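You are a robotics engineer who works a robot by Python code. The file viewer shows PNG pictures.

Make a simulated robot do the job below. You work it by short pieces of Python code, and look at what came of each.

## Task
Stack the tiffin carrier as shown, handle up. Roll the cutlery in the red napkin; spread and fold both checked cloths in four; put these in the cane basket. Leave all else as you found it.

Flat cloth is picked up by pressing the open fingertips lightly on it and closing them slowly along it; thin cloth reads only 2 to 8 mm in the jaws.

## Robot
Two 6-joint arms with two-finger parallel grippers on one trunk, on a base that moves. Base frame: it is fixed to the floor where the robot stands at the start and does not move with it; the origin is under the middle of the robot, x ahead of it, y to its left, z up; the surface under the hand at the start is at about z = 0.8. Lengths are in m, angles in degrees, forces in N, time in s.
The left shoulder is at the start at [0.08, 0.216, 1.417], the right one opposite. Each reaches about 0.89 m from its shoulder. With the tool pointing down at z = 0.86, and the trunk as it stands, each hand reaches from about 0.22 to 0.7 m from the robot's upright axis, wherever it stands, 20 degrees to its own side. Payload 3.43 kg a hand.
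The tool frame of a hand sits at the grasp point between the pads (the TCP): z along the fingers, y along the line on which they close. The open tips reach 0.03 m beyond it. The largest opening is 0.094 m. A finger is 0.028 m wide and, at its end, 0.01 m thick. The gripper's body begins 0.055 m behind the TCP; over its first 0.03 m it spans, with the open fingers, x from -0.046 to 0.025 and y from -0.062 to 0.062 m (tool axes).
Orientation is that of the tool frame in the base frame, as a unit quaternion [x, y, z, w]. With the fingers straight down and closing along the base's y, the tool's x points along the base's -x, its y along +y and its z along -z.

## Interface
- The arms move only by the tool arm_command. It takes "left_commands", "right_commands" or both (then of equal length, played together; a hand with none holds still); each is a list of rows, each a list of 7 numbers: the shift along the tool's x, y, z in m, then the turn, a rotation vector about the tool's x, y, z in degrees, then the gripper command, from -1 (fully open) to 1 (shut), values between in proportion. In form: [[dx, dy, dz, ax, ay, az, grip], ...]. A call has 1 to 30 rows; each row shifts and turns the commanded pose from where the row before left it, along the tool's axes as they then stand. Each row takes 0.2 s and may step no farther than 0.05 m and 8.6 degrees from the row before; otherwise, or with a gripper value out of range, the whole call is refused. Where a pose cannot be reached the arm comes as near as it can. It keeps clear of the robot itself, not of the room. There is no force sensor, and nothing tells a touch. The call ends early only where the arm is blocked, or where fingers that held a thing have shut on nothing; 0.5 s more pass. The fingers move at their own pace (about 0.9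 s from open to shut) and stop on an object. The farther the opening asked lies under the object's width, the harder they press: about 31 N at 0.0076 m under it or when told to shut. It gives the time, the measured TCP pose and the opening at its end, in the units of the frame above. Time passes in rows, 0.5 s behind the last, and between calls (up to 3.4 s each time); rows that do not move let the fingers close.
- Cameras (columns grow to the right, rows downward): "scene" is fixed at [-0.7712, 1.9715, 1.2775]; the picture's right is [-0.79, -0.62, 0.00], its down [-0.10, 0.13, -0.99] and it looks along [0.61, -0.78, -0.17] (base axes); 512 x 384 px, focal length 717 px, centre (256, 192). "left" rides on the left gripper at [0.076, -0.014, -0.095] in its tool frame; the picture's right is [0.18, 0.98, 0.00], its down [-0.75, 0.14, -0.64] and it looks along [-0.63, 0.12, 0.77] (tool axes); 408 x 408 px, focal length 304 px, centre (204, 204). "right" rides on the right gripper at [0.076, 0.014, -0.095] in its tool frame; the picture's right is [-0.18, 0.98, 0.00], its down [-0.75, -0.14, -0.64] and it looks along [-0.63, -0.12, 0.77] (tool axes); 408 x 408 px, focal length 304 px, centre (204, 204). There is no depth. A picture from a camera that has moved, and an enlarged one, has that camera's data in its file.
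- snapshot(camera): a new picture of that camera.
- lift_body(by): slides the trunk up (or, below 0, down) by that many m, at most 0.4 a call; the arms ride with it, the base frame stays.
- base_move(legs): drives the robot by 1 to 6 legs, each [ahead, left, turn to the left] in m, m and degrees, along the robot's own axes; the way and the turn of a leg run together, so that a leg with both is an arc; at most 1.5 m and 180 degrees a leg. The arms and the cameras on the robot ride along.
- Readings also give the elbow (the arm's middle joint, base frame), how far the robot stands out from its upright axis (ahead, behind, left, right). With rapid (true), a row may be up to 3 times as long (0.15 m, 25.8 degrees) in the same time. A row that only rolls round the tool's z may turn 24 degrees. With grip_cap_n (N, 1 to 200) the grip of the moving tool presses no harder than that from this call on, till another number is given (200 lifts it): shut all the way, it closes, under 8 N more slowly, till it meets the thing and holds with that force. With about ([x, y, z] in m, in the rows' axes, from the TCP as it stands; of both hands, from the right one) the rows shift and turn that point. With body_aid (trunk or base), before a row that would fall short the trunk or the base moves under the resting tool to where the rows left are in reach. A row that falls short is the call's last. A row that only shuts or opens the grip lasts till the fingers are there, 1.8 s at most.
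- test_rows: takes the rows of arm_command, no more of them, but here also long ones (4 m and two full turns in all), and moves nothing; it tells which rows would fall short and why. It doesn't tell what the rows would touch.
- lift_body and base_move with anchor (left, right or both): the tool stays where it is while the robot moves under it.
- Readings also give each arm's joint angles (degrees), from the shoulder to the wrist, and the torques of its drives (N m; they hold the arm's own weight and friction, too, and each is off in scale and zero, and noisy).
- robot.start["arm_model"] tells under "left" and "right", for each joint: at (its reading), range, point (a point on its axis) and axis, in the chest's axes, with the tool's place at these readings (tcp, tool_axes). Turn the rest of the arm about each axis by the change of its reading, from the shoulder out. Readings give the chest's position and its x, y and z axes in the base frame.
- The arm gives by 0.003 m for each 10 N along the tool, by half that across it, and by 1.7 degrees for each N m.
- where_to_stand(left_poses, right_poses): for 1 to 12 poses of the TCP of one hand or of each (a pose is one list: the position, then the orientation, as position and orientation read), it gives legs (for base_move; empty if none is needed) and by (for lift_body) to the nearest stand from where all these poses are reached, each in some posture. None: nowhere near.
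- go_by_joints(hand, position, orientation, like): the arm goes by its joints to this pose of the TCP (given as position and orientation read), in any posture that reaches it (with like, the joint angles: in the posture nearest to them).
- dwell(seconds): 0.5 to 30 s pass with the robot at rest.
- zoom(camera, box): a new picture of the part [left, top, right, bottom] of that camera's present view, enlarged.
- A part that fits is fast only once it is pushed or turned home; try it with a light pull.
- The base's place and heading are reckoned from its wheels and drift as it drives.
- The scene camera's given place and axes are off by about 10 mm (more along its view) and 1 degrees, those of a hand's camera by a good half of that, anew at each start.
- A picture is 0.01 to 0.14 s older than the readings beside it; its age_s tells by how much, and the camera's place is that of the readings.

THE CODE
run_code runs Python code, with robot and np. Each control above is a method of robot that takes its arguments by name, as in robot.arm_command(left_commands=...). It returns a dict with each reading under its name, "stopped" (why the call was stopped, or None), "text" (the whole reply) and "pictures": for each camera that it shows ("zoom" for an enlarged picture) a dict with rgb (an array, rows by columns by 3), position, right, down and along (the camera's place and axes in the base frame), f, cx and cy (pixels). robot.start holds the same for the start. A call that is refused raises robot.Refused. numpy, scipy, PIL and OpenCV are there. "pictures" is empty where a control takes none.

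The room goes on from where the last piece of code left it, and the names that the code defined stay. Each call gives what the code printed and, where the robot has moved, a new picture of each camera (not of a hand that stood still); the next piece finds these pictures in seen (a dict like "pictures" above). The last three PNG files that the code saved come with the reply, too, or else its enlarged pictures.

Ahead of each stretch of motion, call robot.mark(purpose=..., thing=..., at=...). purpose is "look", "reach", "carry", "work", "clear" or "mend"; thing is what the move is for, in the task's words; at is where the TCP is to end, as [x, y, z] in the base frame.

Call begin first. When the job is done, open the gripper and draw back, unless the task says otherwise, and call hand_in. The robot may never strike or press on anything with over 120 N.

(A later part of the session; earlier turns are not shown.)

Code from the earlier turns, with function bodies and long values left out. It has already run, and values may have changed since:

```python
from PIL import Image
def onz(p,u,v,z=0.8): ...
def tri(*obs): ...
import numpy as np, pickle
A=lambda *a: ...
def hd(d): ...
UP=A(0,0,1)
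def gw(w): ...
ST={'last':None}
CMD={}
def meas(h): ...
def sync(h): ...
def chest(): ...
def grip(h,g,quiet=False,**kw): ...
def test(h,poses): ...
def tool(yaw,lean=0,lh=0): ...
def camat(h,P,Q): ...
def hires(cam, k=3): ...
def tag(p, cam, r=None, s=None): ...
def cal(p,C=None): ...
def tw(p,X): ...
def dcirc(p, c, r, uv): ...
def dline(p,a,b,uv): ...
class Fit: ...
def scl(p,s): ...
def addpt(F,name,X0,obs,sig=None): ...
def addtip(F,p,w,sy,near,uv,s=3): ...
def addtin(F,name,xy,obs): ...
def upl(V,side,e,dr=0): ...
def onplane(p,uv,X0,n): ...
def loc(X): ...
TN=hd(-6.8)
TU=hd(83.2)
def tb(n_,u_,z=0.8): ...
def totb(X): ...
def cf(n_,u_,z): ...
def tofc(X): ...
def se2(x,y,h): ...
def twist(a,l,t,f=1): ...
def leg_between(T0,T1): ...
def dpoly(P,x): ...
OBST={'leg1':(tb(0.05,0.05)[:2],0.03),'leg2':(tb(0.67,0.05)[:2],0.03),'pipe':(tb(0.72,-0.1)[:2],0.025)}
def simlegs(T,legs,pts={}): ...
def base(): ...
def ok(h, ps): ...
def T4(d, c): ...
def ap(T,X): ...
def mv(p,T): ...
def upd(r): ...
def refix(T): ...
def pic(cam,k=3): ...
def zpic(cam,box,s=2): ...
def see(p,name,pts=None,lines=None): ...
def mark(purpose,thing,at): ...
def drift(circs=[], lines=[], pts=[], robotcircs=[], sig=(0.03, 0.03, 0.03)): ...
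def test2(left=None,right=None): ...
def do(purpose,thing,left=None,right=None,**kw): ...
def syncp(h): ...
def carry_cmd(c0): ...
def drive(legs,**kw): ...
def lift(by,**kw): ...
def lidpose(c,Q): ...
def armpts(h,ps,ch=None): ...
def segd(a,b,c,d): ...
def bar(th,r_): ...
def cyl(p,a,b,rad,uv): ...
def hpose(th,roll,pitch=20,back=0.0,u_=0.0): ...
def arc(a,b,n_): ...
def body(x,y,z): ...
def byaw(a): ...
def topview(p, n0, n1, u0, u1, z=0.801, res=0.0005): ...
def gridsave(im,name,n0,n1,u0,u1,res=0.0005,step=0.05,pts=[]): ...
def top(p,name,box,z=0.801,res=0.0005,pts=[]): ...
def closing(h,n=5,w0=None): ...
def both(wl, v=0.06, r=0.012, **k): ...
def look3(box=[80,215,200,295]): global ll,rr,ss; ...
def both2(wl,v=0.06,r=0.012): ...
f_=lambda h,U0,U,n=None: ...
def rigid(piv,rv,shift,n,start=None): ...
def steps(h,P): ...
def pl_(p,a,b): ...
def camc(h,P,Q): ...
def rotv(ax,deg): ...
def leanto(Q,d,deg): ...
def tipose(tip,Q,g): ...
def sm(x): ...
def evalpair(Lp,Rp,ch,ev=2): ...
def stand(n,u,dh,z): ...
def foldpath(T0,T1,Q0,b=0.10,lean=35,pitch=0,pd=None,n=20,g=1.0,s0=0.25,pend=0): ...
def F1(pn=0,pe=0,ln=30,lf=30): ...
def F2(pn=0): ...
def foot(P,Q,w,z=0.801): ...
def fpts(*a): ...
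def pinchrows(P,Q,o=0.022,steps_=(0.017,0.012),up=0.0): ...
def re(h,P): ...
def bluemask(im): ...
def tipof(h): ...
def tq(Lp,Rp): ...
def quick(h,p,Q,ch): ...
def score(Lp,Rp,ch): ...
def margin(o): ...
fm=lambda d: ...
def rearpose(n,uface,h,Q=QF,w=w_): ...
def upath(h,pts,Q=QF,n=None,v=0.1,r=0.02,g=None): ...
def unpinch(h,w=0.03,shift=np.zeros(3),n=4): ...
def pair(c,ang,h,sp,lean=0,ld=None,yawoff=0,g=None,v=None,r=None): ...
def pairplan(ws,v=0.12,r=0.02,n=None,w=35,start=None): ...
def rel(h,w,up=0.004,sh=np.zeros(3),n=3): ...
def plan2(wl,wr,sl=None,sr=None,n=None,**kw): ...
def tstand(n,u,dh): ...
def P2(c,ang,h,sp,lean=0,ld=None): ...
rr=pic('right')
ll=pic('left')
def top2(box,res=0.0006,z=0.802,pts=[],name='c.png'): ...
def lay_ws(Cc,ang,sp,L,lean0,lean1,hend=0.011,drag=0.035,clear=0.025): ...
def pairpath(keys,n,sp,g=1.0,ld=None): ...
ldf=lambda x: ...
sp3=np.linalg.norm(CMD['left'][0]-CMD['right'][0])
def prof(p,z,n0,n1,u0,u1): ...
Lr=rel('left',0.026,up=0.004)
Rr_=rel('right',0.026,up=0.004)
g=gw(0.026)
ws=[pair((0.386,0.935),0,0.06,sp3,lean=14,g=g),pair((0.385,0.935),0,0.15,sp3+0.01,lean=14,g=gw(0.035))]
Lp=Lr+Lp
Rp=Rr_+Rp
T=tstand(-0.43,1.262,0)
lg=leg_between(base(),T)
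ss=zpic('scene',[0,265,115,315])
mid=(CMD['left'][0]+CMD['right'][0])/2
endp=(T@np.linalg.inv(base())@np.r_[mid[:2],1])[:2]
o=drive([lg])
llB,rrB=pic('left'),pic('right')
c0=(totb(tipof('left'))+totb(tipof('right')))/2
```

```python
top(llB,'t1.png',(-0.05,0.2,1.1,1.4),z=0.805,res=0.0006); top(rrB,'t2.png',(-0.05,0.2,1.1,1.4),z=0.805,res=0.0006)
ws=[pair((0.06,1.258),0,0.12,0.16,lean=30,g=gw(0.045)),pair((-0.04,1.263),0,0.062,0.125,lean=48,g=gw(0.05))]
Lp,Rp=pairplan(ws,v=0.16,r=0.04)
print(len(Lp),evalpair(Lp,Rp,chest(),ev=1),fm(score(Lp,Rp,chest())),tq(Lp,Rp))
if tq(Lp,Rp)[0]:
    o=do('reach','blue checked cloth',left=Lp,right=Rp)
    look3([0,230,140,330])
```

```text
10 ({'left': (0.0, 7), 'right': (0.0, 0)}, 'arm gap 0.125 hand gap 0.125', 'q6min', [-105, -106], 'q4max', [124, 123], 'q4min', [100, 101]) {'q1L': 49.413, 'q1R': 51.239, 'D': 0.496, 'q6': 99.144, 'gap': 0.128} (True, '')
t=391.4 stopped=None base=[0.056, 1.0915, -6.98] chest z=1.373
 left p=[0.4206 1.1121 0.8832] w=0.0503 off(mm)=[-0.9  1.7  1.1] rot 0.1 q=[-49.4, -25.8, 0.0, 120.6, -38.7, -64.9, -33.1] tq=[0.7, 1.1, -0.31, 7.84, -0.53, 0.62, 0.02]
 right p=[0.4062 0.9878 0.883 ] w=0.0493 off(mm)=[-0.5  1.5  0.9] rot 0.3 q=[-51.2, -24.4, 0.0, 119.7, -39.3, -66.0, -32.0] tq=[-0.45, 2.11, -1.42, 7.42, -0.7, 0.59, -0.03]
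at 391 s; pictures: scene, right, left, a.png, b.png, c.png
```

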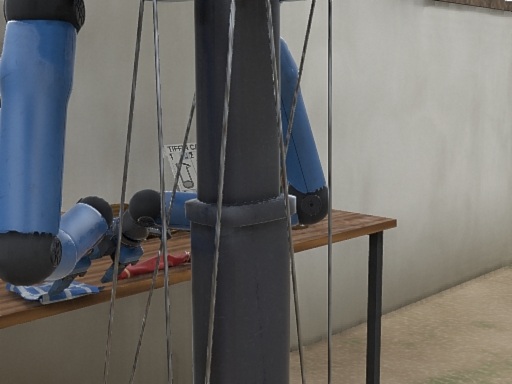

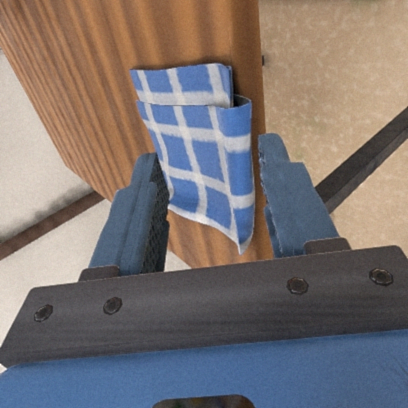

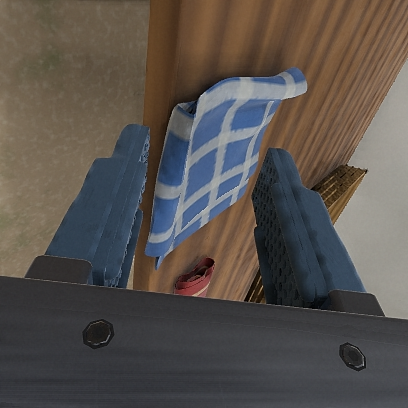

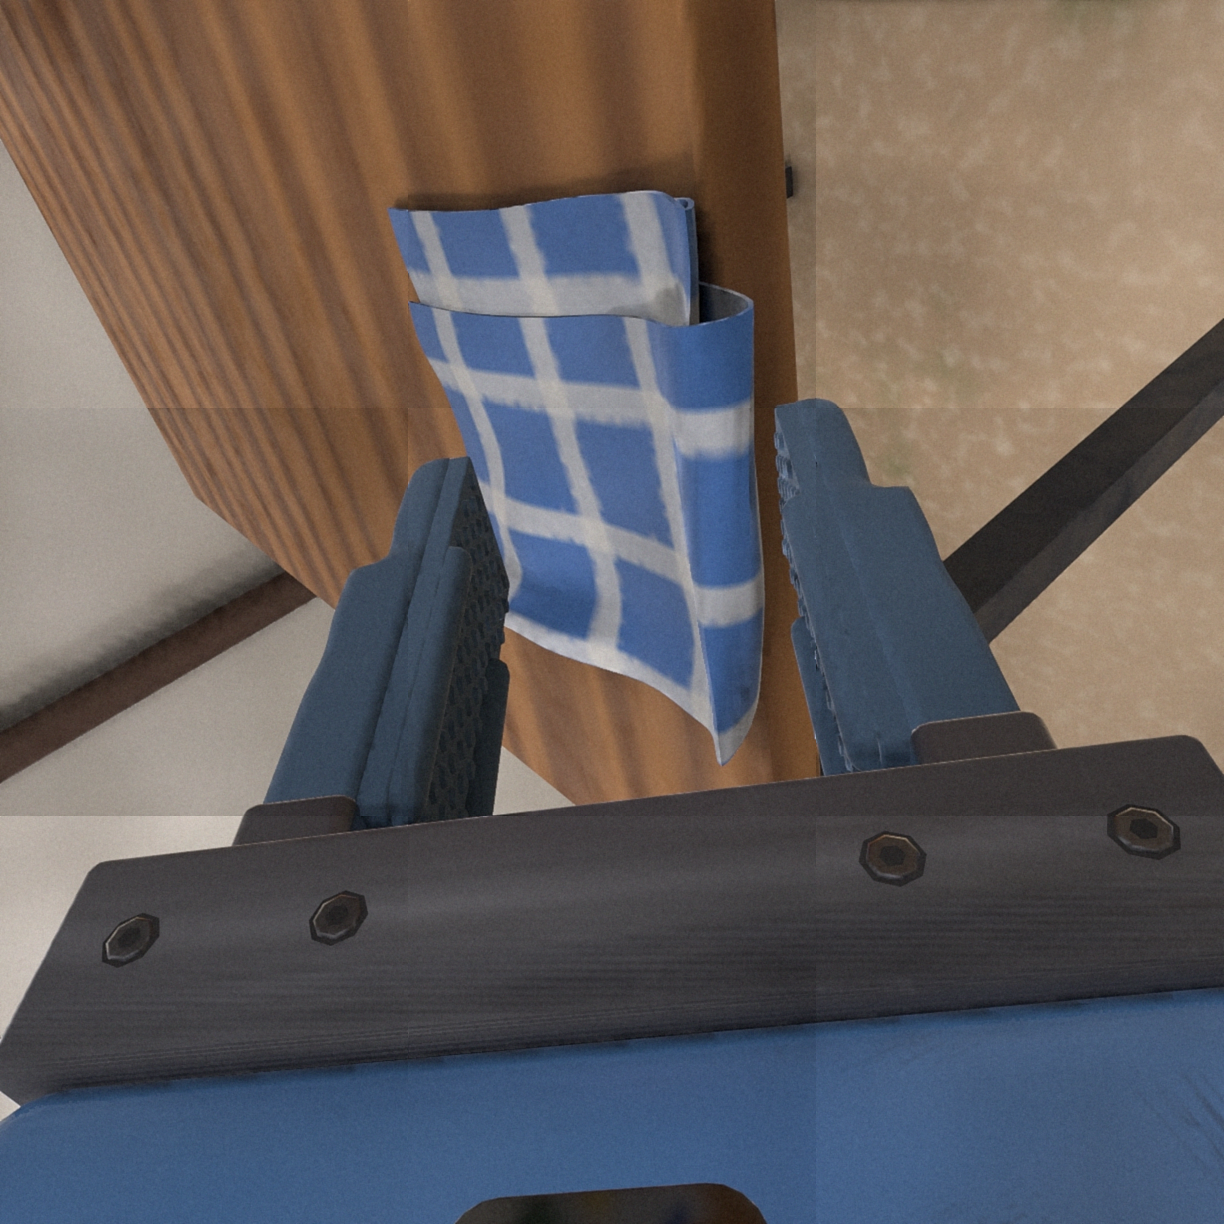

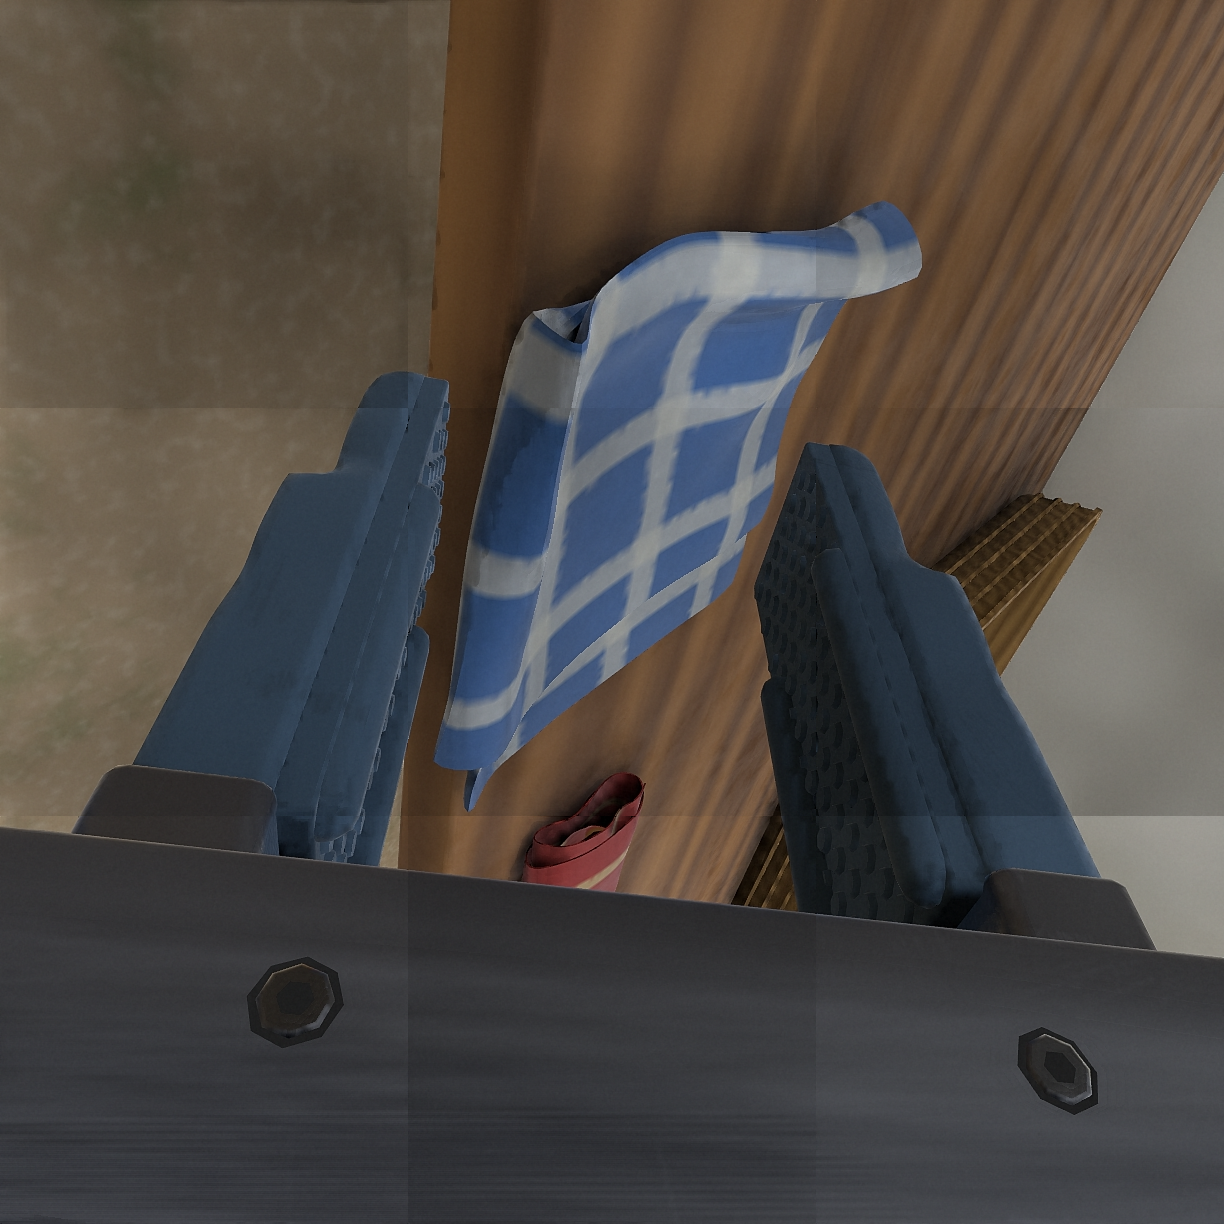

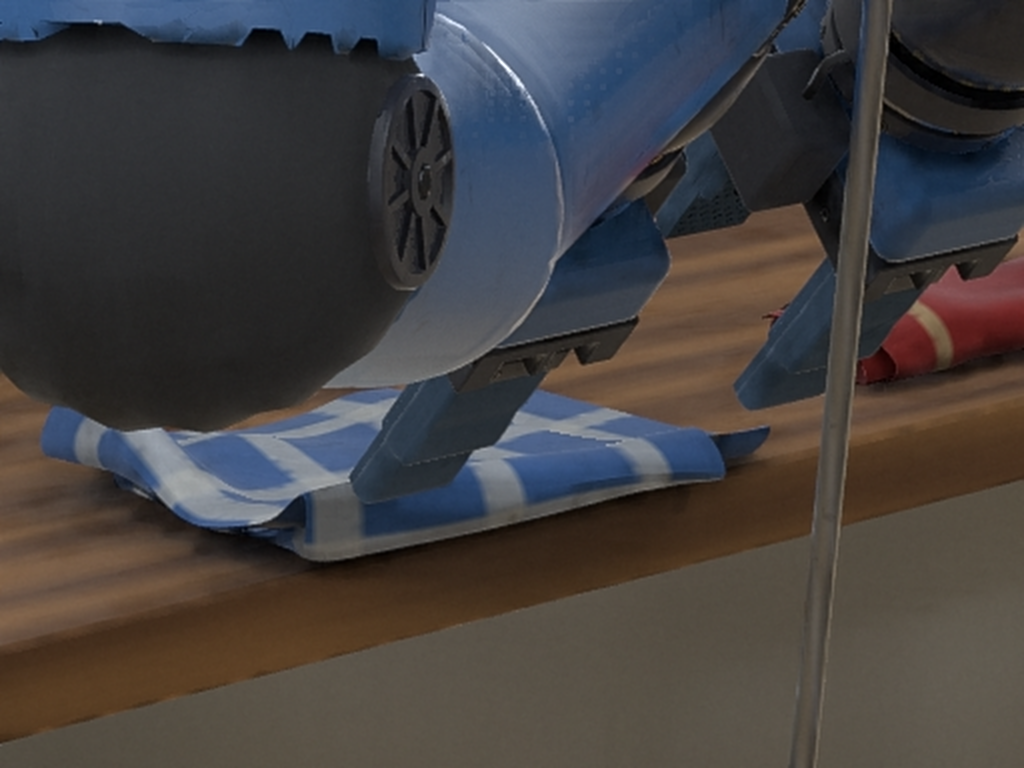

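```python
cr,cl=cal(rr),cal(ll)
for nm,a,b in (('inner crease R',(690,199),(470,809)),('left top corner',(723,765),(583,345)),('outer R front',(752,304),(437,763)),('outer R top',(700,323),(487,768)),('stripe1',(755,425),(445,712)),('stripe2',(763,595),(470,565))):
    X,e=tri((cr,*a),(cl,*b)); print(nm,totb(X),np.round(e,4))
print('edge top R',[totb(onz(cr,u,v,0.8))[:2] for u,v in ((690,20),(694,180))])
print('edge top L',[totb(onz(cl,u,v,0.8))[:2] for u,v in ((542,20),(522,230),(448,860))])
# lower edge of the table's face by two views
def plane_line(c,a,b):
    d=lambda u,v:c['along']+c['right']*(u-c['cx'])/c['f']+c['down']*(v-c['cy'])/c['f']
    n=np.cross(d(*a),d(*b)); return n/np.linalg.norm(n),c['position']
def onn(c,u,v,n0):
    d=c['along']+c['right']*(u-c['cx'])/c['f']+c['down']*(v-c['cy'])/c['f']; t=(n0-totb(c['position'])[0])/(d@TN); return totb(c['position']+t*d)
def onu(c,u,v,u0):
    d=c['along']+c['right']*(u-c['cx'])/c['f']+c['down']*(v-c['cy'])/c['f']; t=(u0-totb(c['position'])[1])/(d@TU); return totb(c['position']+t*d)
print('low edge',onn(cr,775,5,0),onn(cr,797,395,0),onn(cl,450,5,0),onn(cl,429,365,0))
print('right end profile',[onu(cr,u,v,1.208)[[0,2]] for u,v in ((701,283),(735,290),(752,304),(735,317),(700,323),(670,325))])
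print('left end profile',[onu(cl,u,v,1.333)[[0,2]] for u,v in ((535,311),(550,327),(583,345),(595,300),(640,258),(690,235),(590,300))])
print('inner R',[onu(cr,u,v,1.178)[[0,2]] for u,v in ((692,200),(675,197),(660,191),(620,192),(560,198),(390,208))])
```

```text
inner crease R [-0.0074  1.1713  0.8112] [0.0003 0.0003]
left top corner [-0.0085  1.3284  0.8255] [0. 0.]
outer R front [-0.0165  1.1937  0.805 ] [0.0001 0.0001]
outer R top [-0.0087  1.1955  0.8153] [0.0014 0.0014]
stripe1 [-0.0187  1.2198  0.8092] [0.0005 0.0005]
stripe2 [-0.017   1.2692  0.8104] [0.0002 0.0002]
edge top R [array([-0.0018,  1.1426]), array([0.0019, 1.1716])]
edge top L [array([-0.0037,  1.3766]), array([-0.0025,  1.3407]), array([-0.0023,  1.1277])]
low edge [0.     1.1453 0.7733] [0.     1.2334 0.7731] [0.     1.3731 0.7715] [-0.      1.2986  0.7718]
right end profile [array([0.0319, 0.7725]), array([0.0193, 0.7727]), array([0.0086, 0.7782]), array([0.0072, 0.7862]), array([0.013 , 0.7927]), array([0.0195, 0.7968])]
left end profile [array([-0.0145,  0.8175]), array([-0.017,  0.824]), array([-0.0168,  0.8323]), array([0.0012, 0.8185]), array([0.0304, 0.8055]), array([0.0573, 0.799 ]), array([0.0002, 0.8181])]
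inner R [array([0.0092, 0.7942]), array([0.0153, 0.7936]), array([0.0229, 0.791 ]), array([0.0336, 0.7942]), array([0.0473, 0.8021]), array([0.0971, 0.8227])]
at 391 s; pictures: none, as the robot has not moved
```

```python
g=gw(0.05); LN=48; spb=0.12; ub=1.2565
a_=A([np.sin(np.radians(LN)),-np.cos(np.radians(LN))])
T0=A([0.0055,0.0095])
pre=T0-0.035*a_
ws=[pair((pre[0],ub),0,pre[1],spb,lean=LN,g=g),pair((T0[0]-0.003*a_[0],ub),0,T0[1]-0.003*a_[1],spb,lean=LN,g=g,v=0.05)]
Lp,Rp=pairplan(ws,v=0.08,r=0.01)
print(len(Lp),tq(Lp,Rp))
if tq(Lp,Rp)[0]:
    o=do('reach','blue checked cloth',left=Lp,right=Rp)
    look3([0,250,120,330])
```

```text
6 (True, '')
t=393.1 stopped=None base=[0.056, 1.0915, -6.98] chest z=1.373
 left p=[0.4633 1.0983 0.8318] w=0.0503 off(mm)=[-0.1  2.   0.2] rot 0.1 q=[-42.4, -19.1, 0.0, 106.9, -37.8, -55.2, -34.4] tq=[-0.4, 2.22, -0.06, 7.95, -0.53, 0.56, 0.06]
 right p=[0.4481 0.9787 0.8322] w=0.0493 off(mm)=[-1.1  1.5  0.6] rot 0.1 q=[-42.2, -19.4, 0.0, 107.2, -37.6, -54.7, -34.9] tq=[-0.15, 4.69, -0.7, 7.67, -0.56, 0.75, -0.06]
at 393 s; pictures: scene, right, left, a.png, b.png, c.png
```

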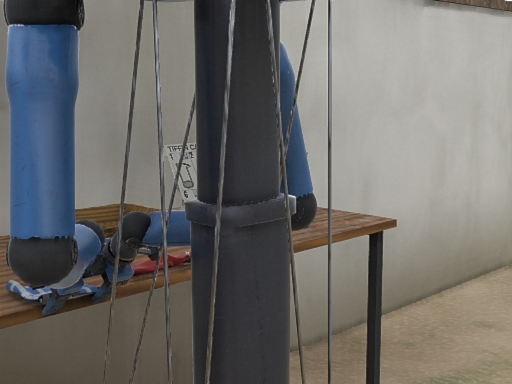

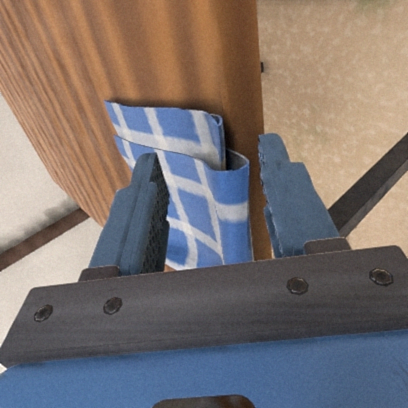

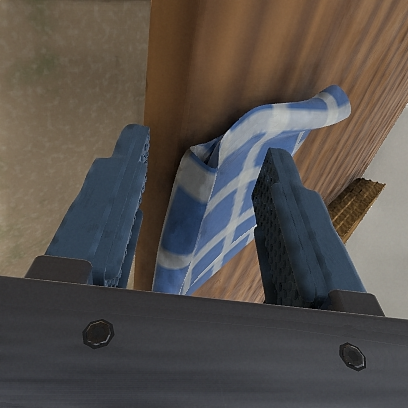

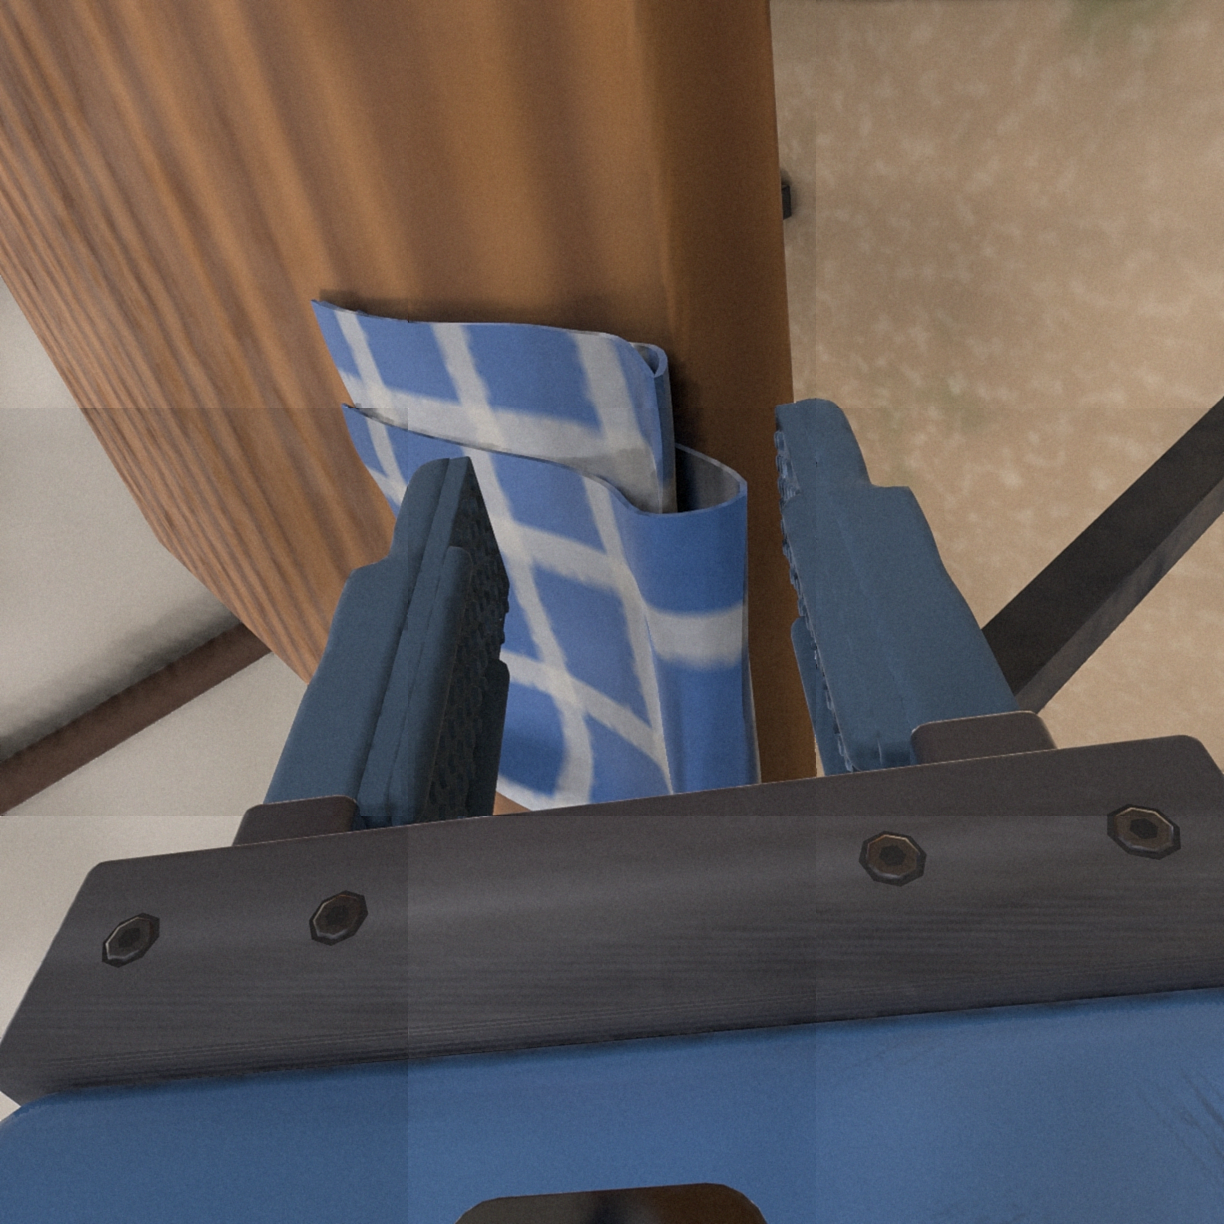

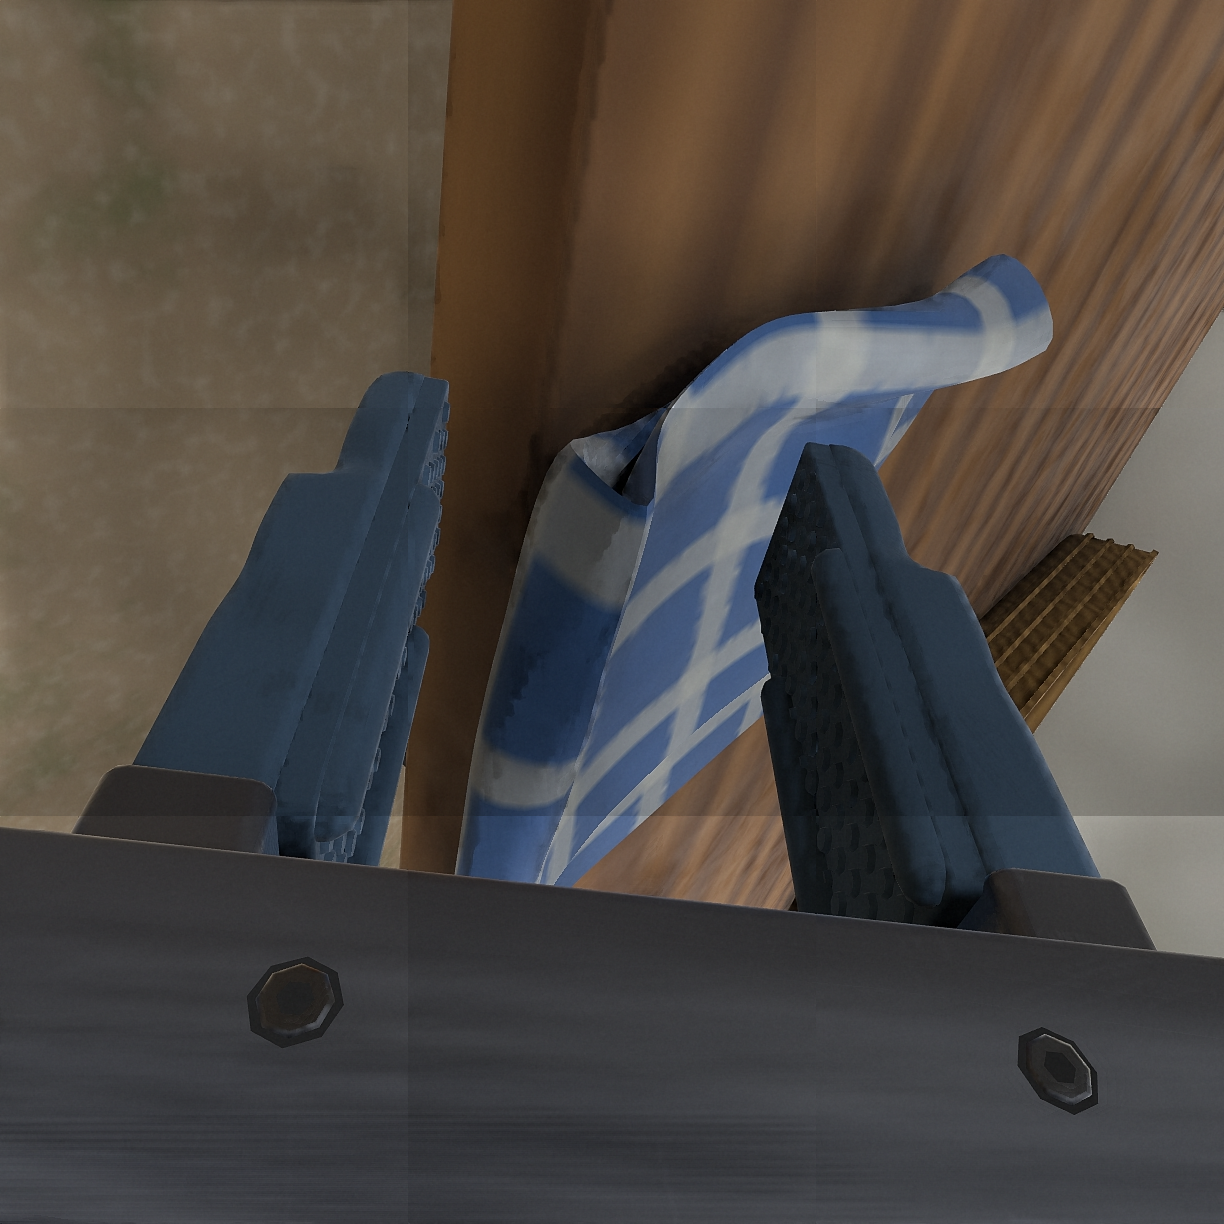

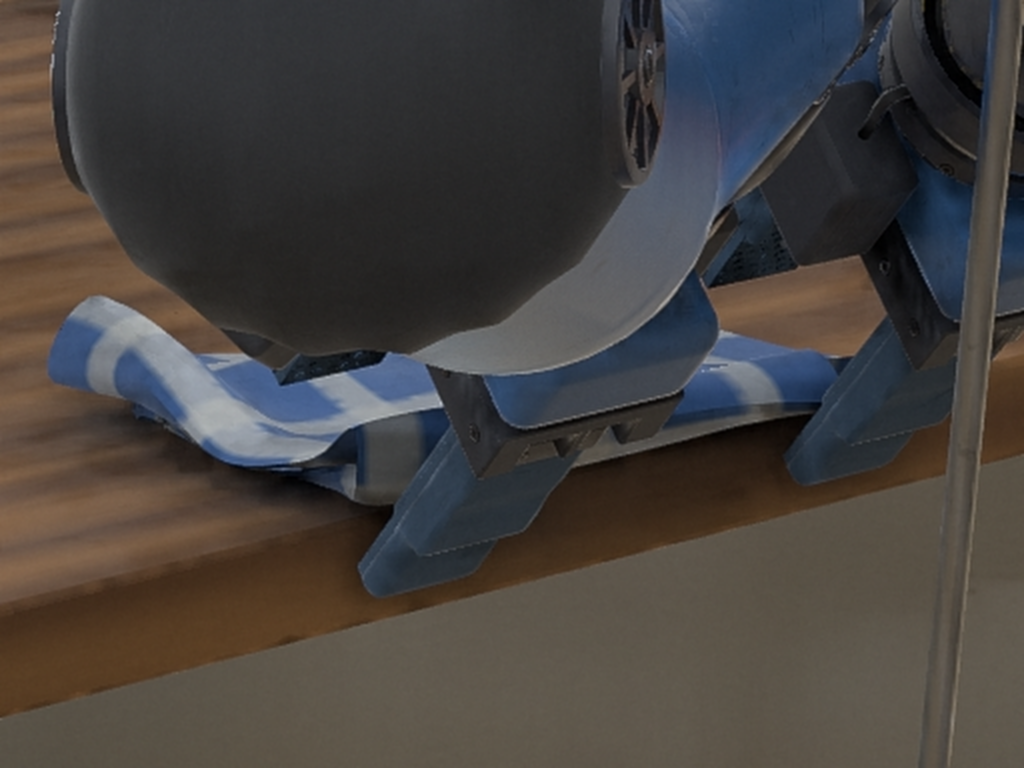

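```python
cr2,cl2=cal(rr),cal(ll)
def tool(h,X):
    p,Q=meas(h)[:2]; return Q.inv().apply(X-p)-A([0,0,0.03])
for nm,h,a,b in (('inner crease R','right',(cr,690,199),(cr2,660,350)),('outer R front','right',(cr,752,304),(cr2,745,484)),('far corner inner','right',(cr,389,208),(cr2,312,300)),('left top','left',(cl,583,345),(cl2,654,505)),('left bottom','left',(cl,535,311),(cl2,572,440)),('left notch','left',(cl,595,300),(cl2,668,408))):
    X,e=tri(a,b); print(nm,totb(X),np.round(e,4),'tool',tool(h,X))
print('edge top R',[totb(onz(cr2,u,v,0.8))[:2] for u,v in ((640,20),(660,200),(668,300))],[totb(onz(cr2,u,v,0.8))[:2] for u,v in ((660,20),(675,200),(685,300))])
print('edge top L',[totb(onz(cl2,u,v,0.8))[:2] for u,v in ((610,20),(590,200),(572,380))],[totb(onz(cl2,u,v,0.8))[:2] for u,v in ((585,20),(565,200),(548,380))])
for h,u in (('left',1.3165),('right',1.1965)): print(h,'corner in tool',tool(h,tb(0,u,0.8)),tool(h,tb(-0.002,u,0.8)))
# table face lower edge from two views
for nm,c1,l1,c2,l2 in (('R',cr,((775,5),(797,395)),cr2,((770,5),(792,395))),('L',cl,((450,5),(429,365)),cl2,((454,5),(432,365)))):
    n1,p1=plane_line(c1,*l1); n2,p2=plane_line(c2,*l2); print(nm,'angle',np.degrees(np.arccos(abs(n1@n2))))
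print(onn(cr2,770,5,0),onn(cl2,454,5,0))
```

```text
inner crease R [-0.0001  1.174   0.804 ] [0.0002 0.0002] tool [0.0238 0.0074 0.004 ]
outer R front [-0.0139  1.1952  0.8024] [0. 0.] tool [ 0.0027  0.0178 -0.0053]
far corner inner [0.1377 1.1877 0.8026] [0. 0.] tool [ 0.01   -0.0836  0.1073]
left top [-0.0097  1.3294  0.8268] [0.0004 0.0004] tool [ 0.011   0.0028 -0.0194]
left bottom [-0.0024  1.3264  0.8062] [0.0001 0.0001] tool [ 0.008  -0.0076 -0.0002]
left notch [0.0135 1.3283 0.8096] [0.0012 0.0012] tool [0.0099 0.0055 0.0093]
edge top R [array([-0.0011,  1.13  ]), array([-0.0002,  1.1525]), array([0.0011, 1.1676])] [array([-0.0048,  1.1302]), array([-0.0033,  1.1522]), array([-0.0028,  1.167 ])]
edge top L [array([-0.0013,  1.3772]), array([0.0003, 1.3575]), array([0.0027, 1.3318])] [array([-0.0054,  1.3771]), array([-0.0044,  1.3579]), array([-0.0026,  1.333 ])]
left corner in tool [-0.0019 -0.0106  0.0057] [-0.0019 -0.0119  0.0042]
right corner in tool [0.0013 0.0103 0.0067] [0.0013 0.0117 0.0052]
R angle 0.1840107751940328
L angle 0.1135866079237051
[-0.      1.1335  0.7732] [-0.      1.373   0.7719]
at 393 s; pictures: none, as the robot has not moved
```

```python
Lp=[(CMD['left'][0]+CMD['left'][1].apply([0,0,0.0045]),CMD['left'][1],g)]
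Rp=[(CMD['right'][0]+CMD['right'][1].apply([0,0,0.0052]),CMD['right'][1],g)]
o=do('reach','blue checked cloth',left=Lp+[(Lp[0][0],Lp[0][1],1.0)]*2,right=Rp+[(Rp[0][0],Rp[0][1],1.0)]*2,grip_cap_n=7)
look3([0,250,120,330])
```

```text
t=396.8 stopped=None base=[0.056, 1.0915, -6.88] chest z=1.373
 left p=[0.4661 1.0973 0.829 ] w=0.0048 off(mm)=[-0.7  1.4  0.4] rot 0.1 q=[-42.0, -18.7, 0.0, 106.1, -37.8, -54.6, -34.5] tq=[0.18, 2.32, -0.35, 7.54, -0.47, 0.55, 0.08]
 right p=[0.4519 0.978  0.829 ] w=0.0126 off(mm)=[-1.2  1.3  0.9] rot 0.2 q=[-41.6, -18.9, 0.0, 106.2, -37.5, -54.0, -35.3] tq=[-0.18, 4.3, -0.75, 7.86, -0.58, 0.63, -0.15]
at 397 s; pictures: scene, right, left, a.png, b.png, c.png
```

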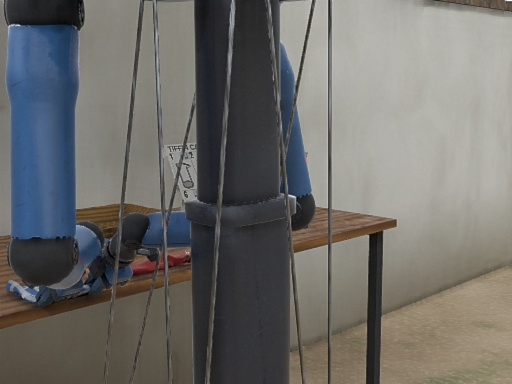

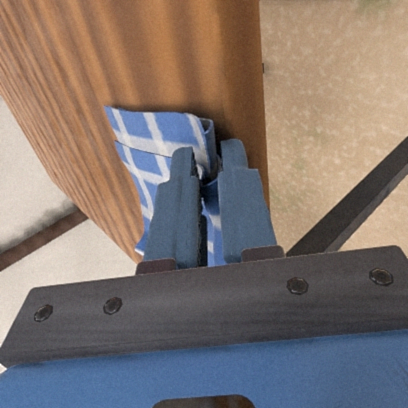

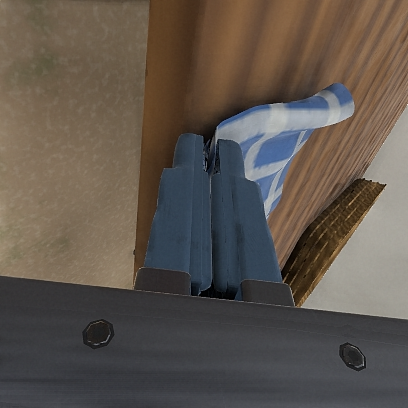

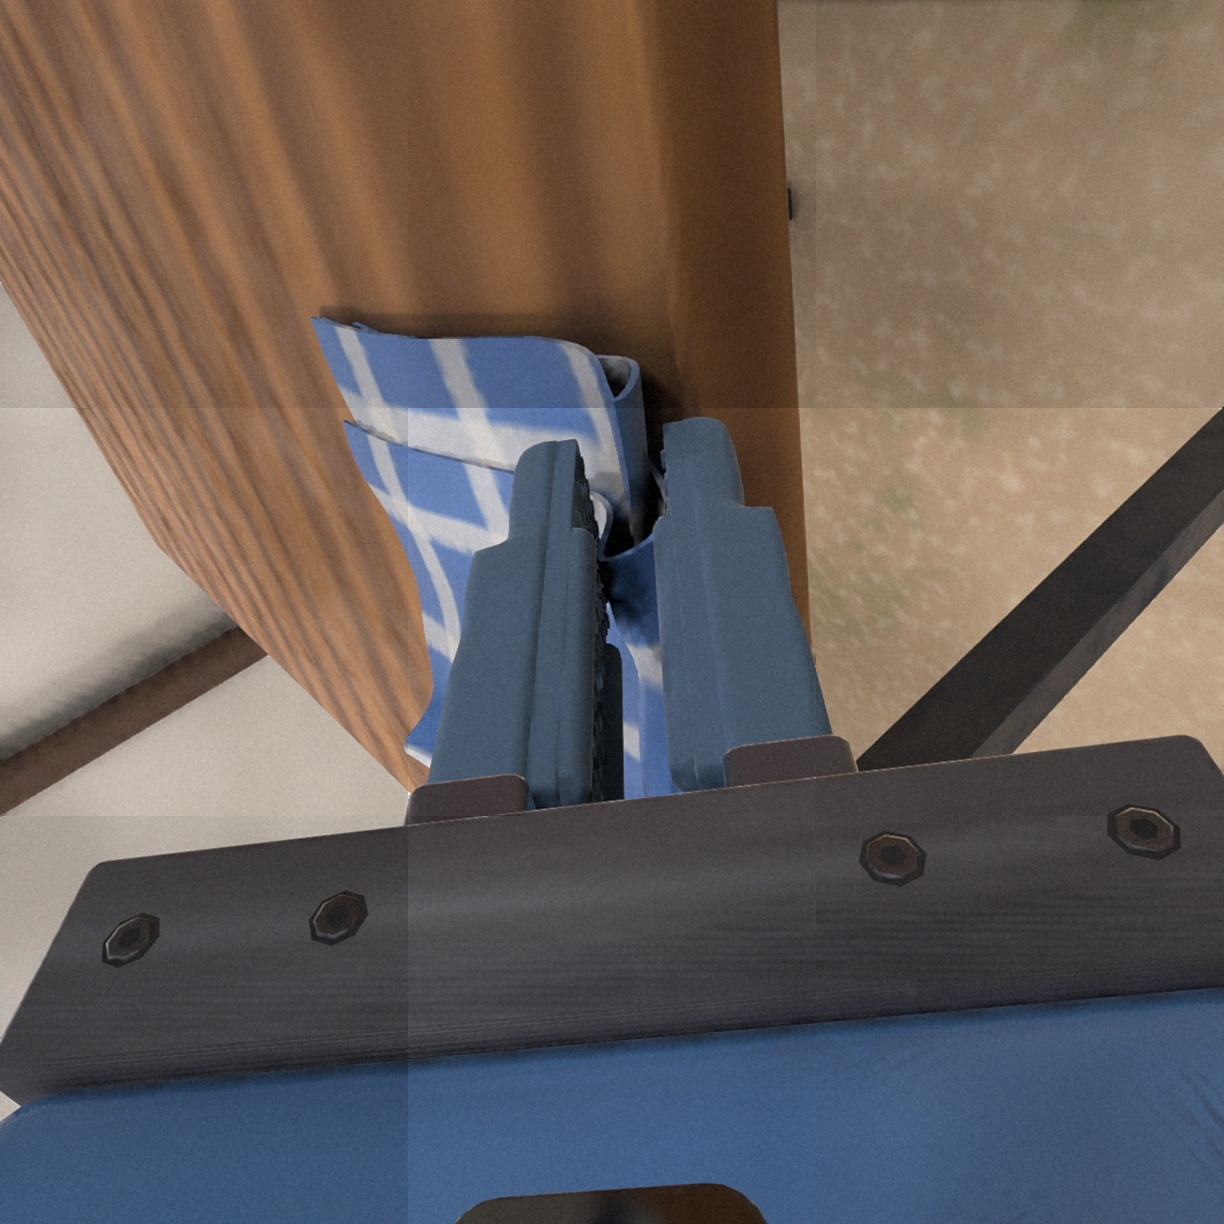

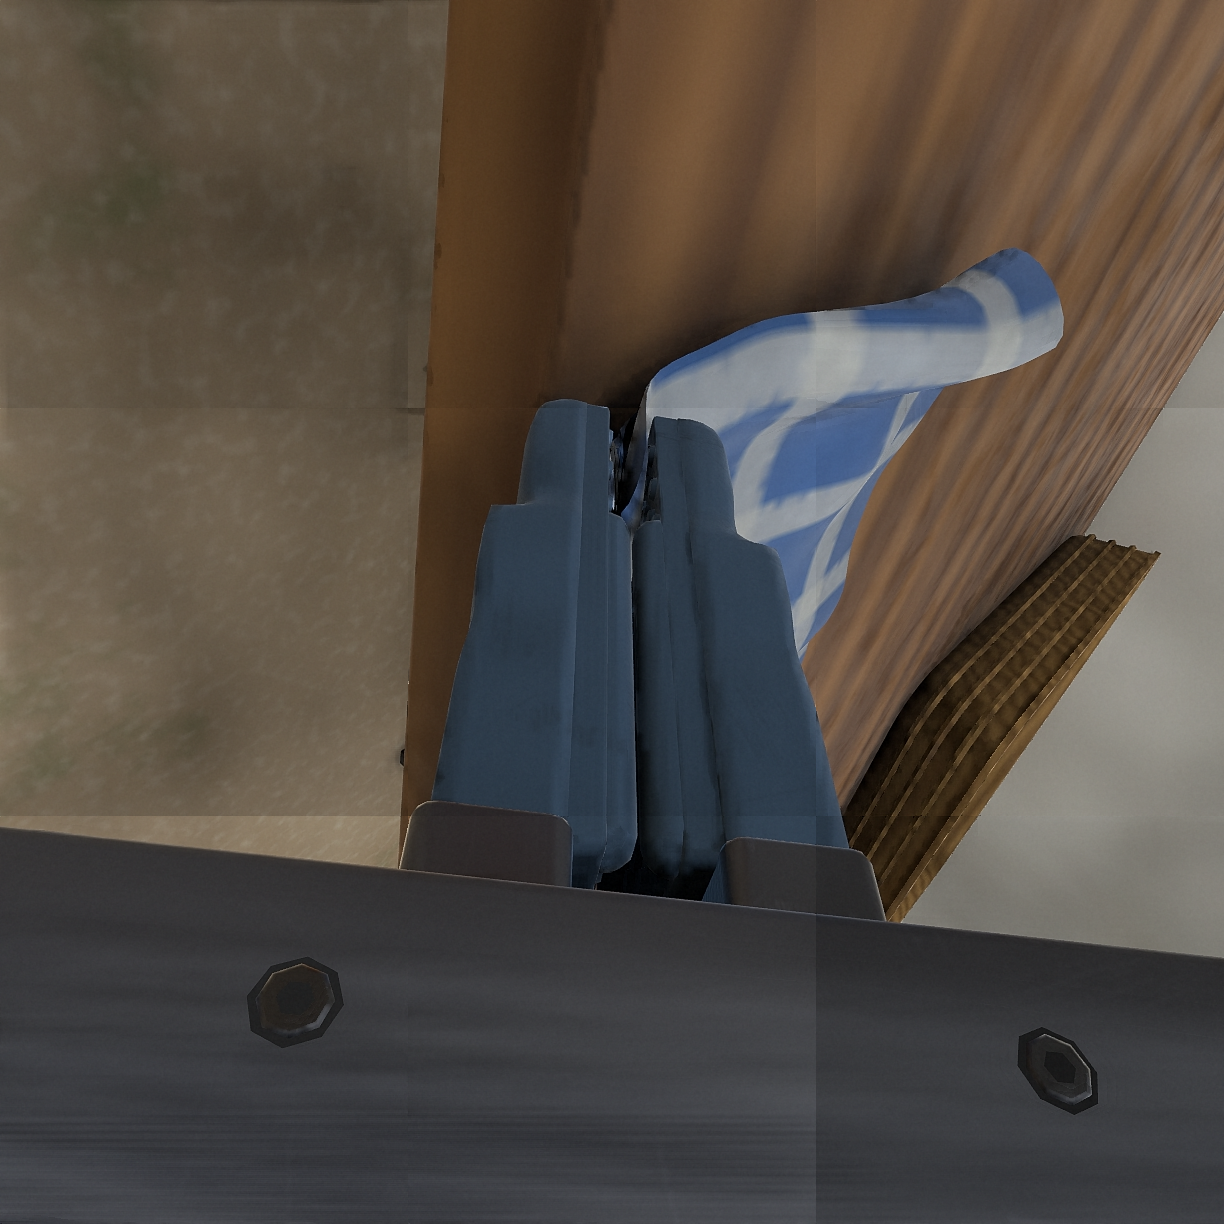

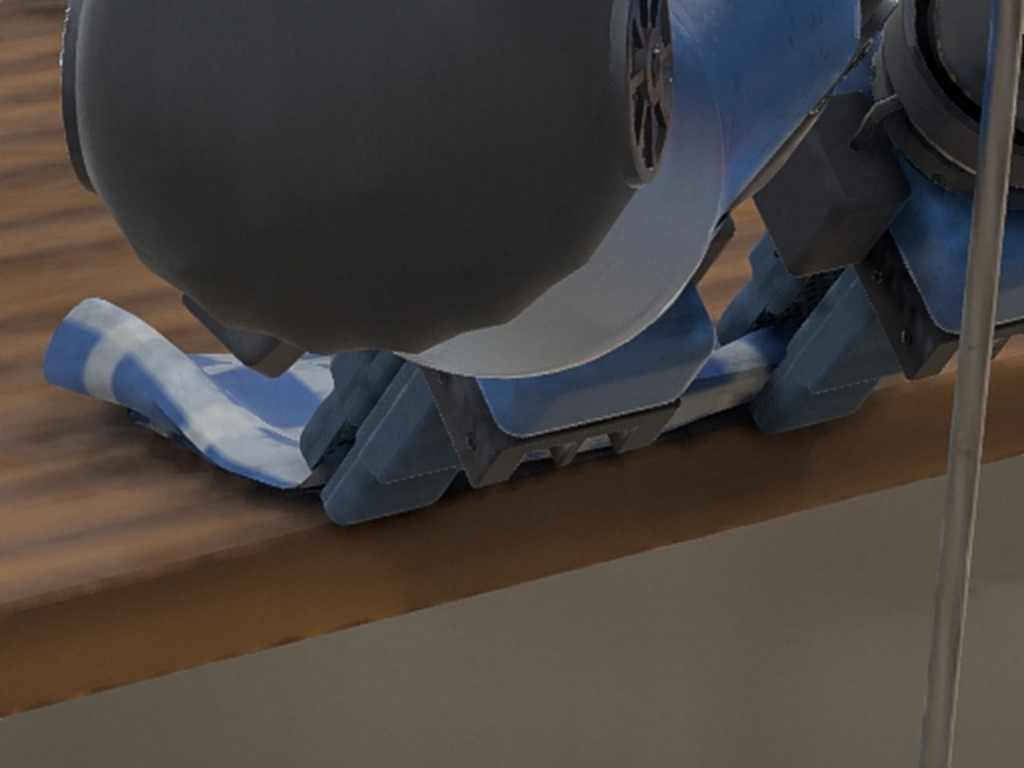

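```python
Lp=[(CMD['left'][0]+UP*0.002,CMD['left'][1],1.0)]*3
Rp=[(CMD['right'][0]+UP*0.002,CMD['right'][1],1.0)]*3
o=do('reach','blue checked cloth',left=Lp,right=Rp,grip_cap_n=22)
look3([0,250,120,330])
```

```text
t=397.9 stopped=None base=[0.056, 1.0915, -6.88] chest z=1.373
 left p=[0.466  1.0971 0.8307] w=0.0044 off(mm)=[-0.8  1.2  0.1] rot 0.1 q=[-42.0, -18.7, 0.0, 106.4, -37.7, -54.8, -34.7] tq=[0.27, 2.73, -0.47, 7.74, -0.61, 0.54, 0.03]
 right p=[0.452  0.9782 0.8305] w=0.0109 off(mm)=[-1.1  1.5  0.4] rot 0.1 q=[-41.6, -18.9, 0.0, 106.5, -37.4, -54.2, -35.5] tq=[-0.1, 3.52, -1.04, 8.25, -0.73, 0.62, -0.12]
at 398 s; pictures: scene, a.png, b.png, c.png
```

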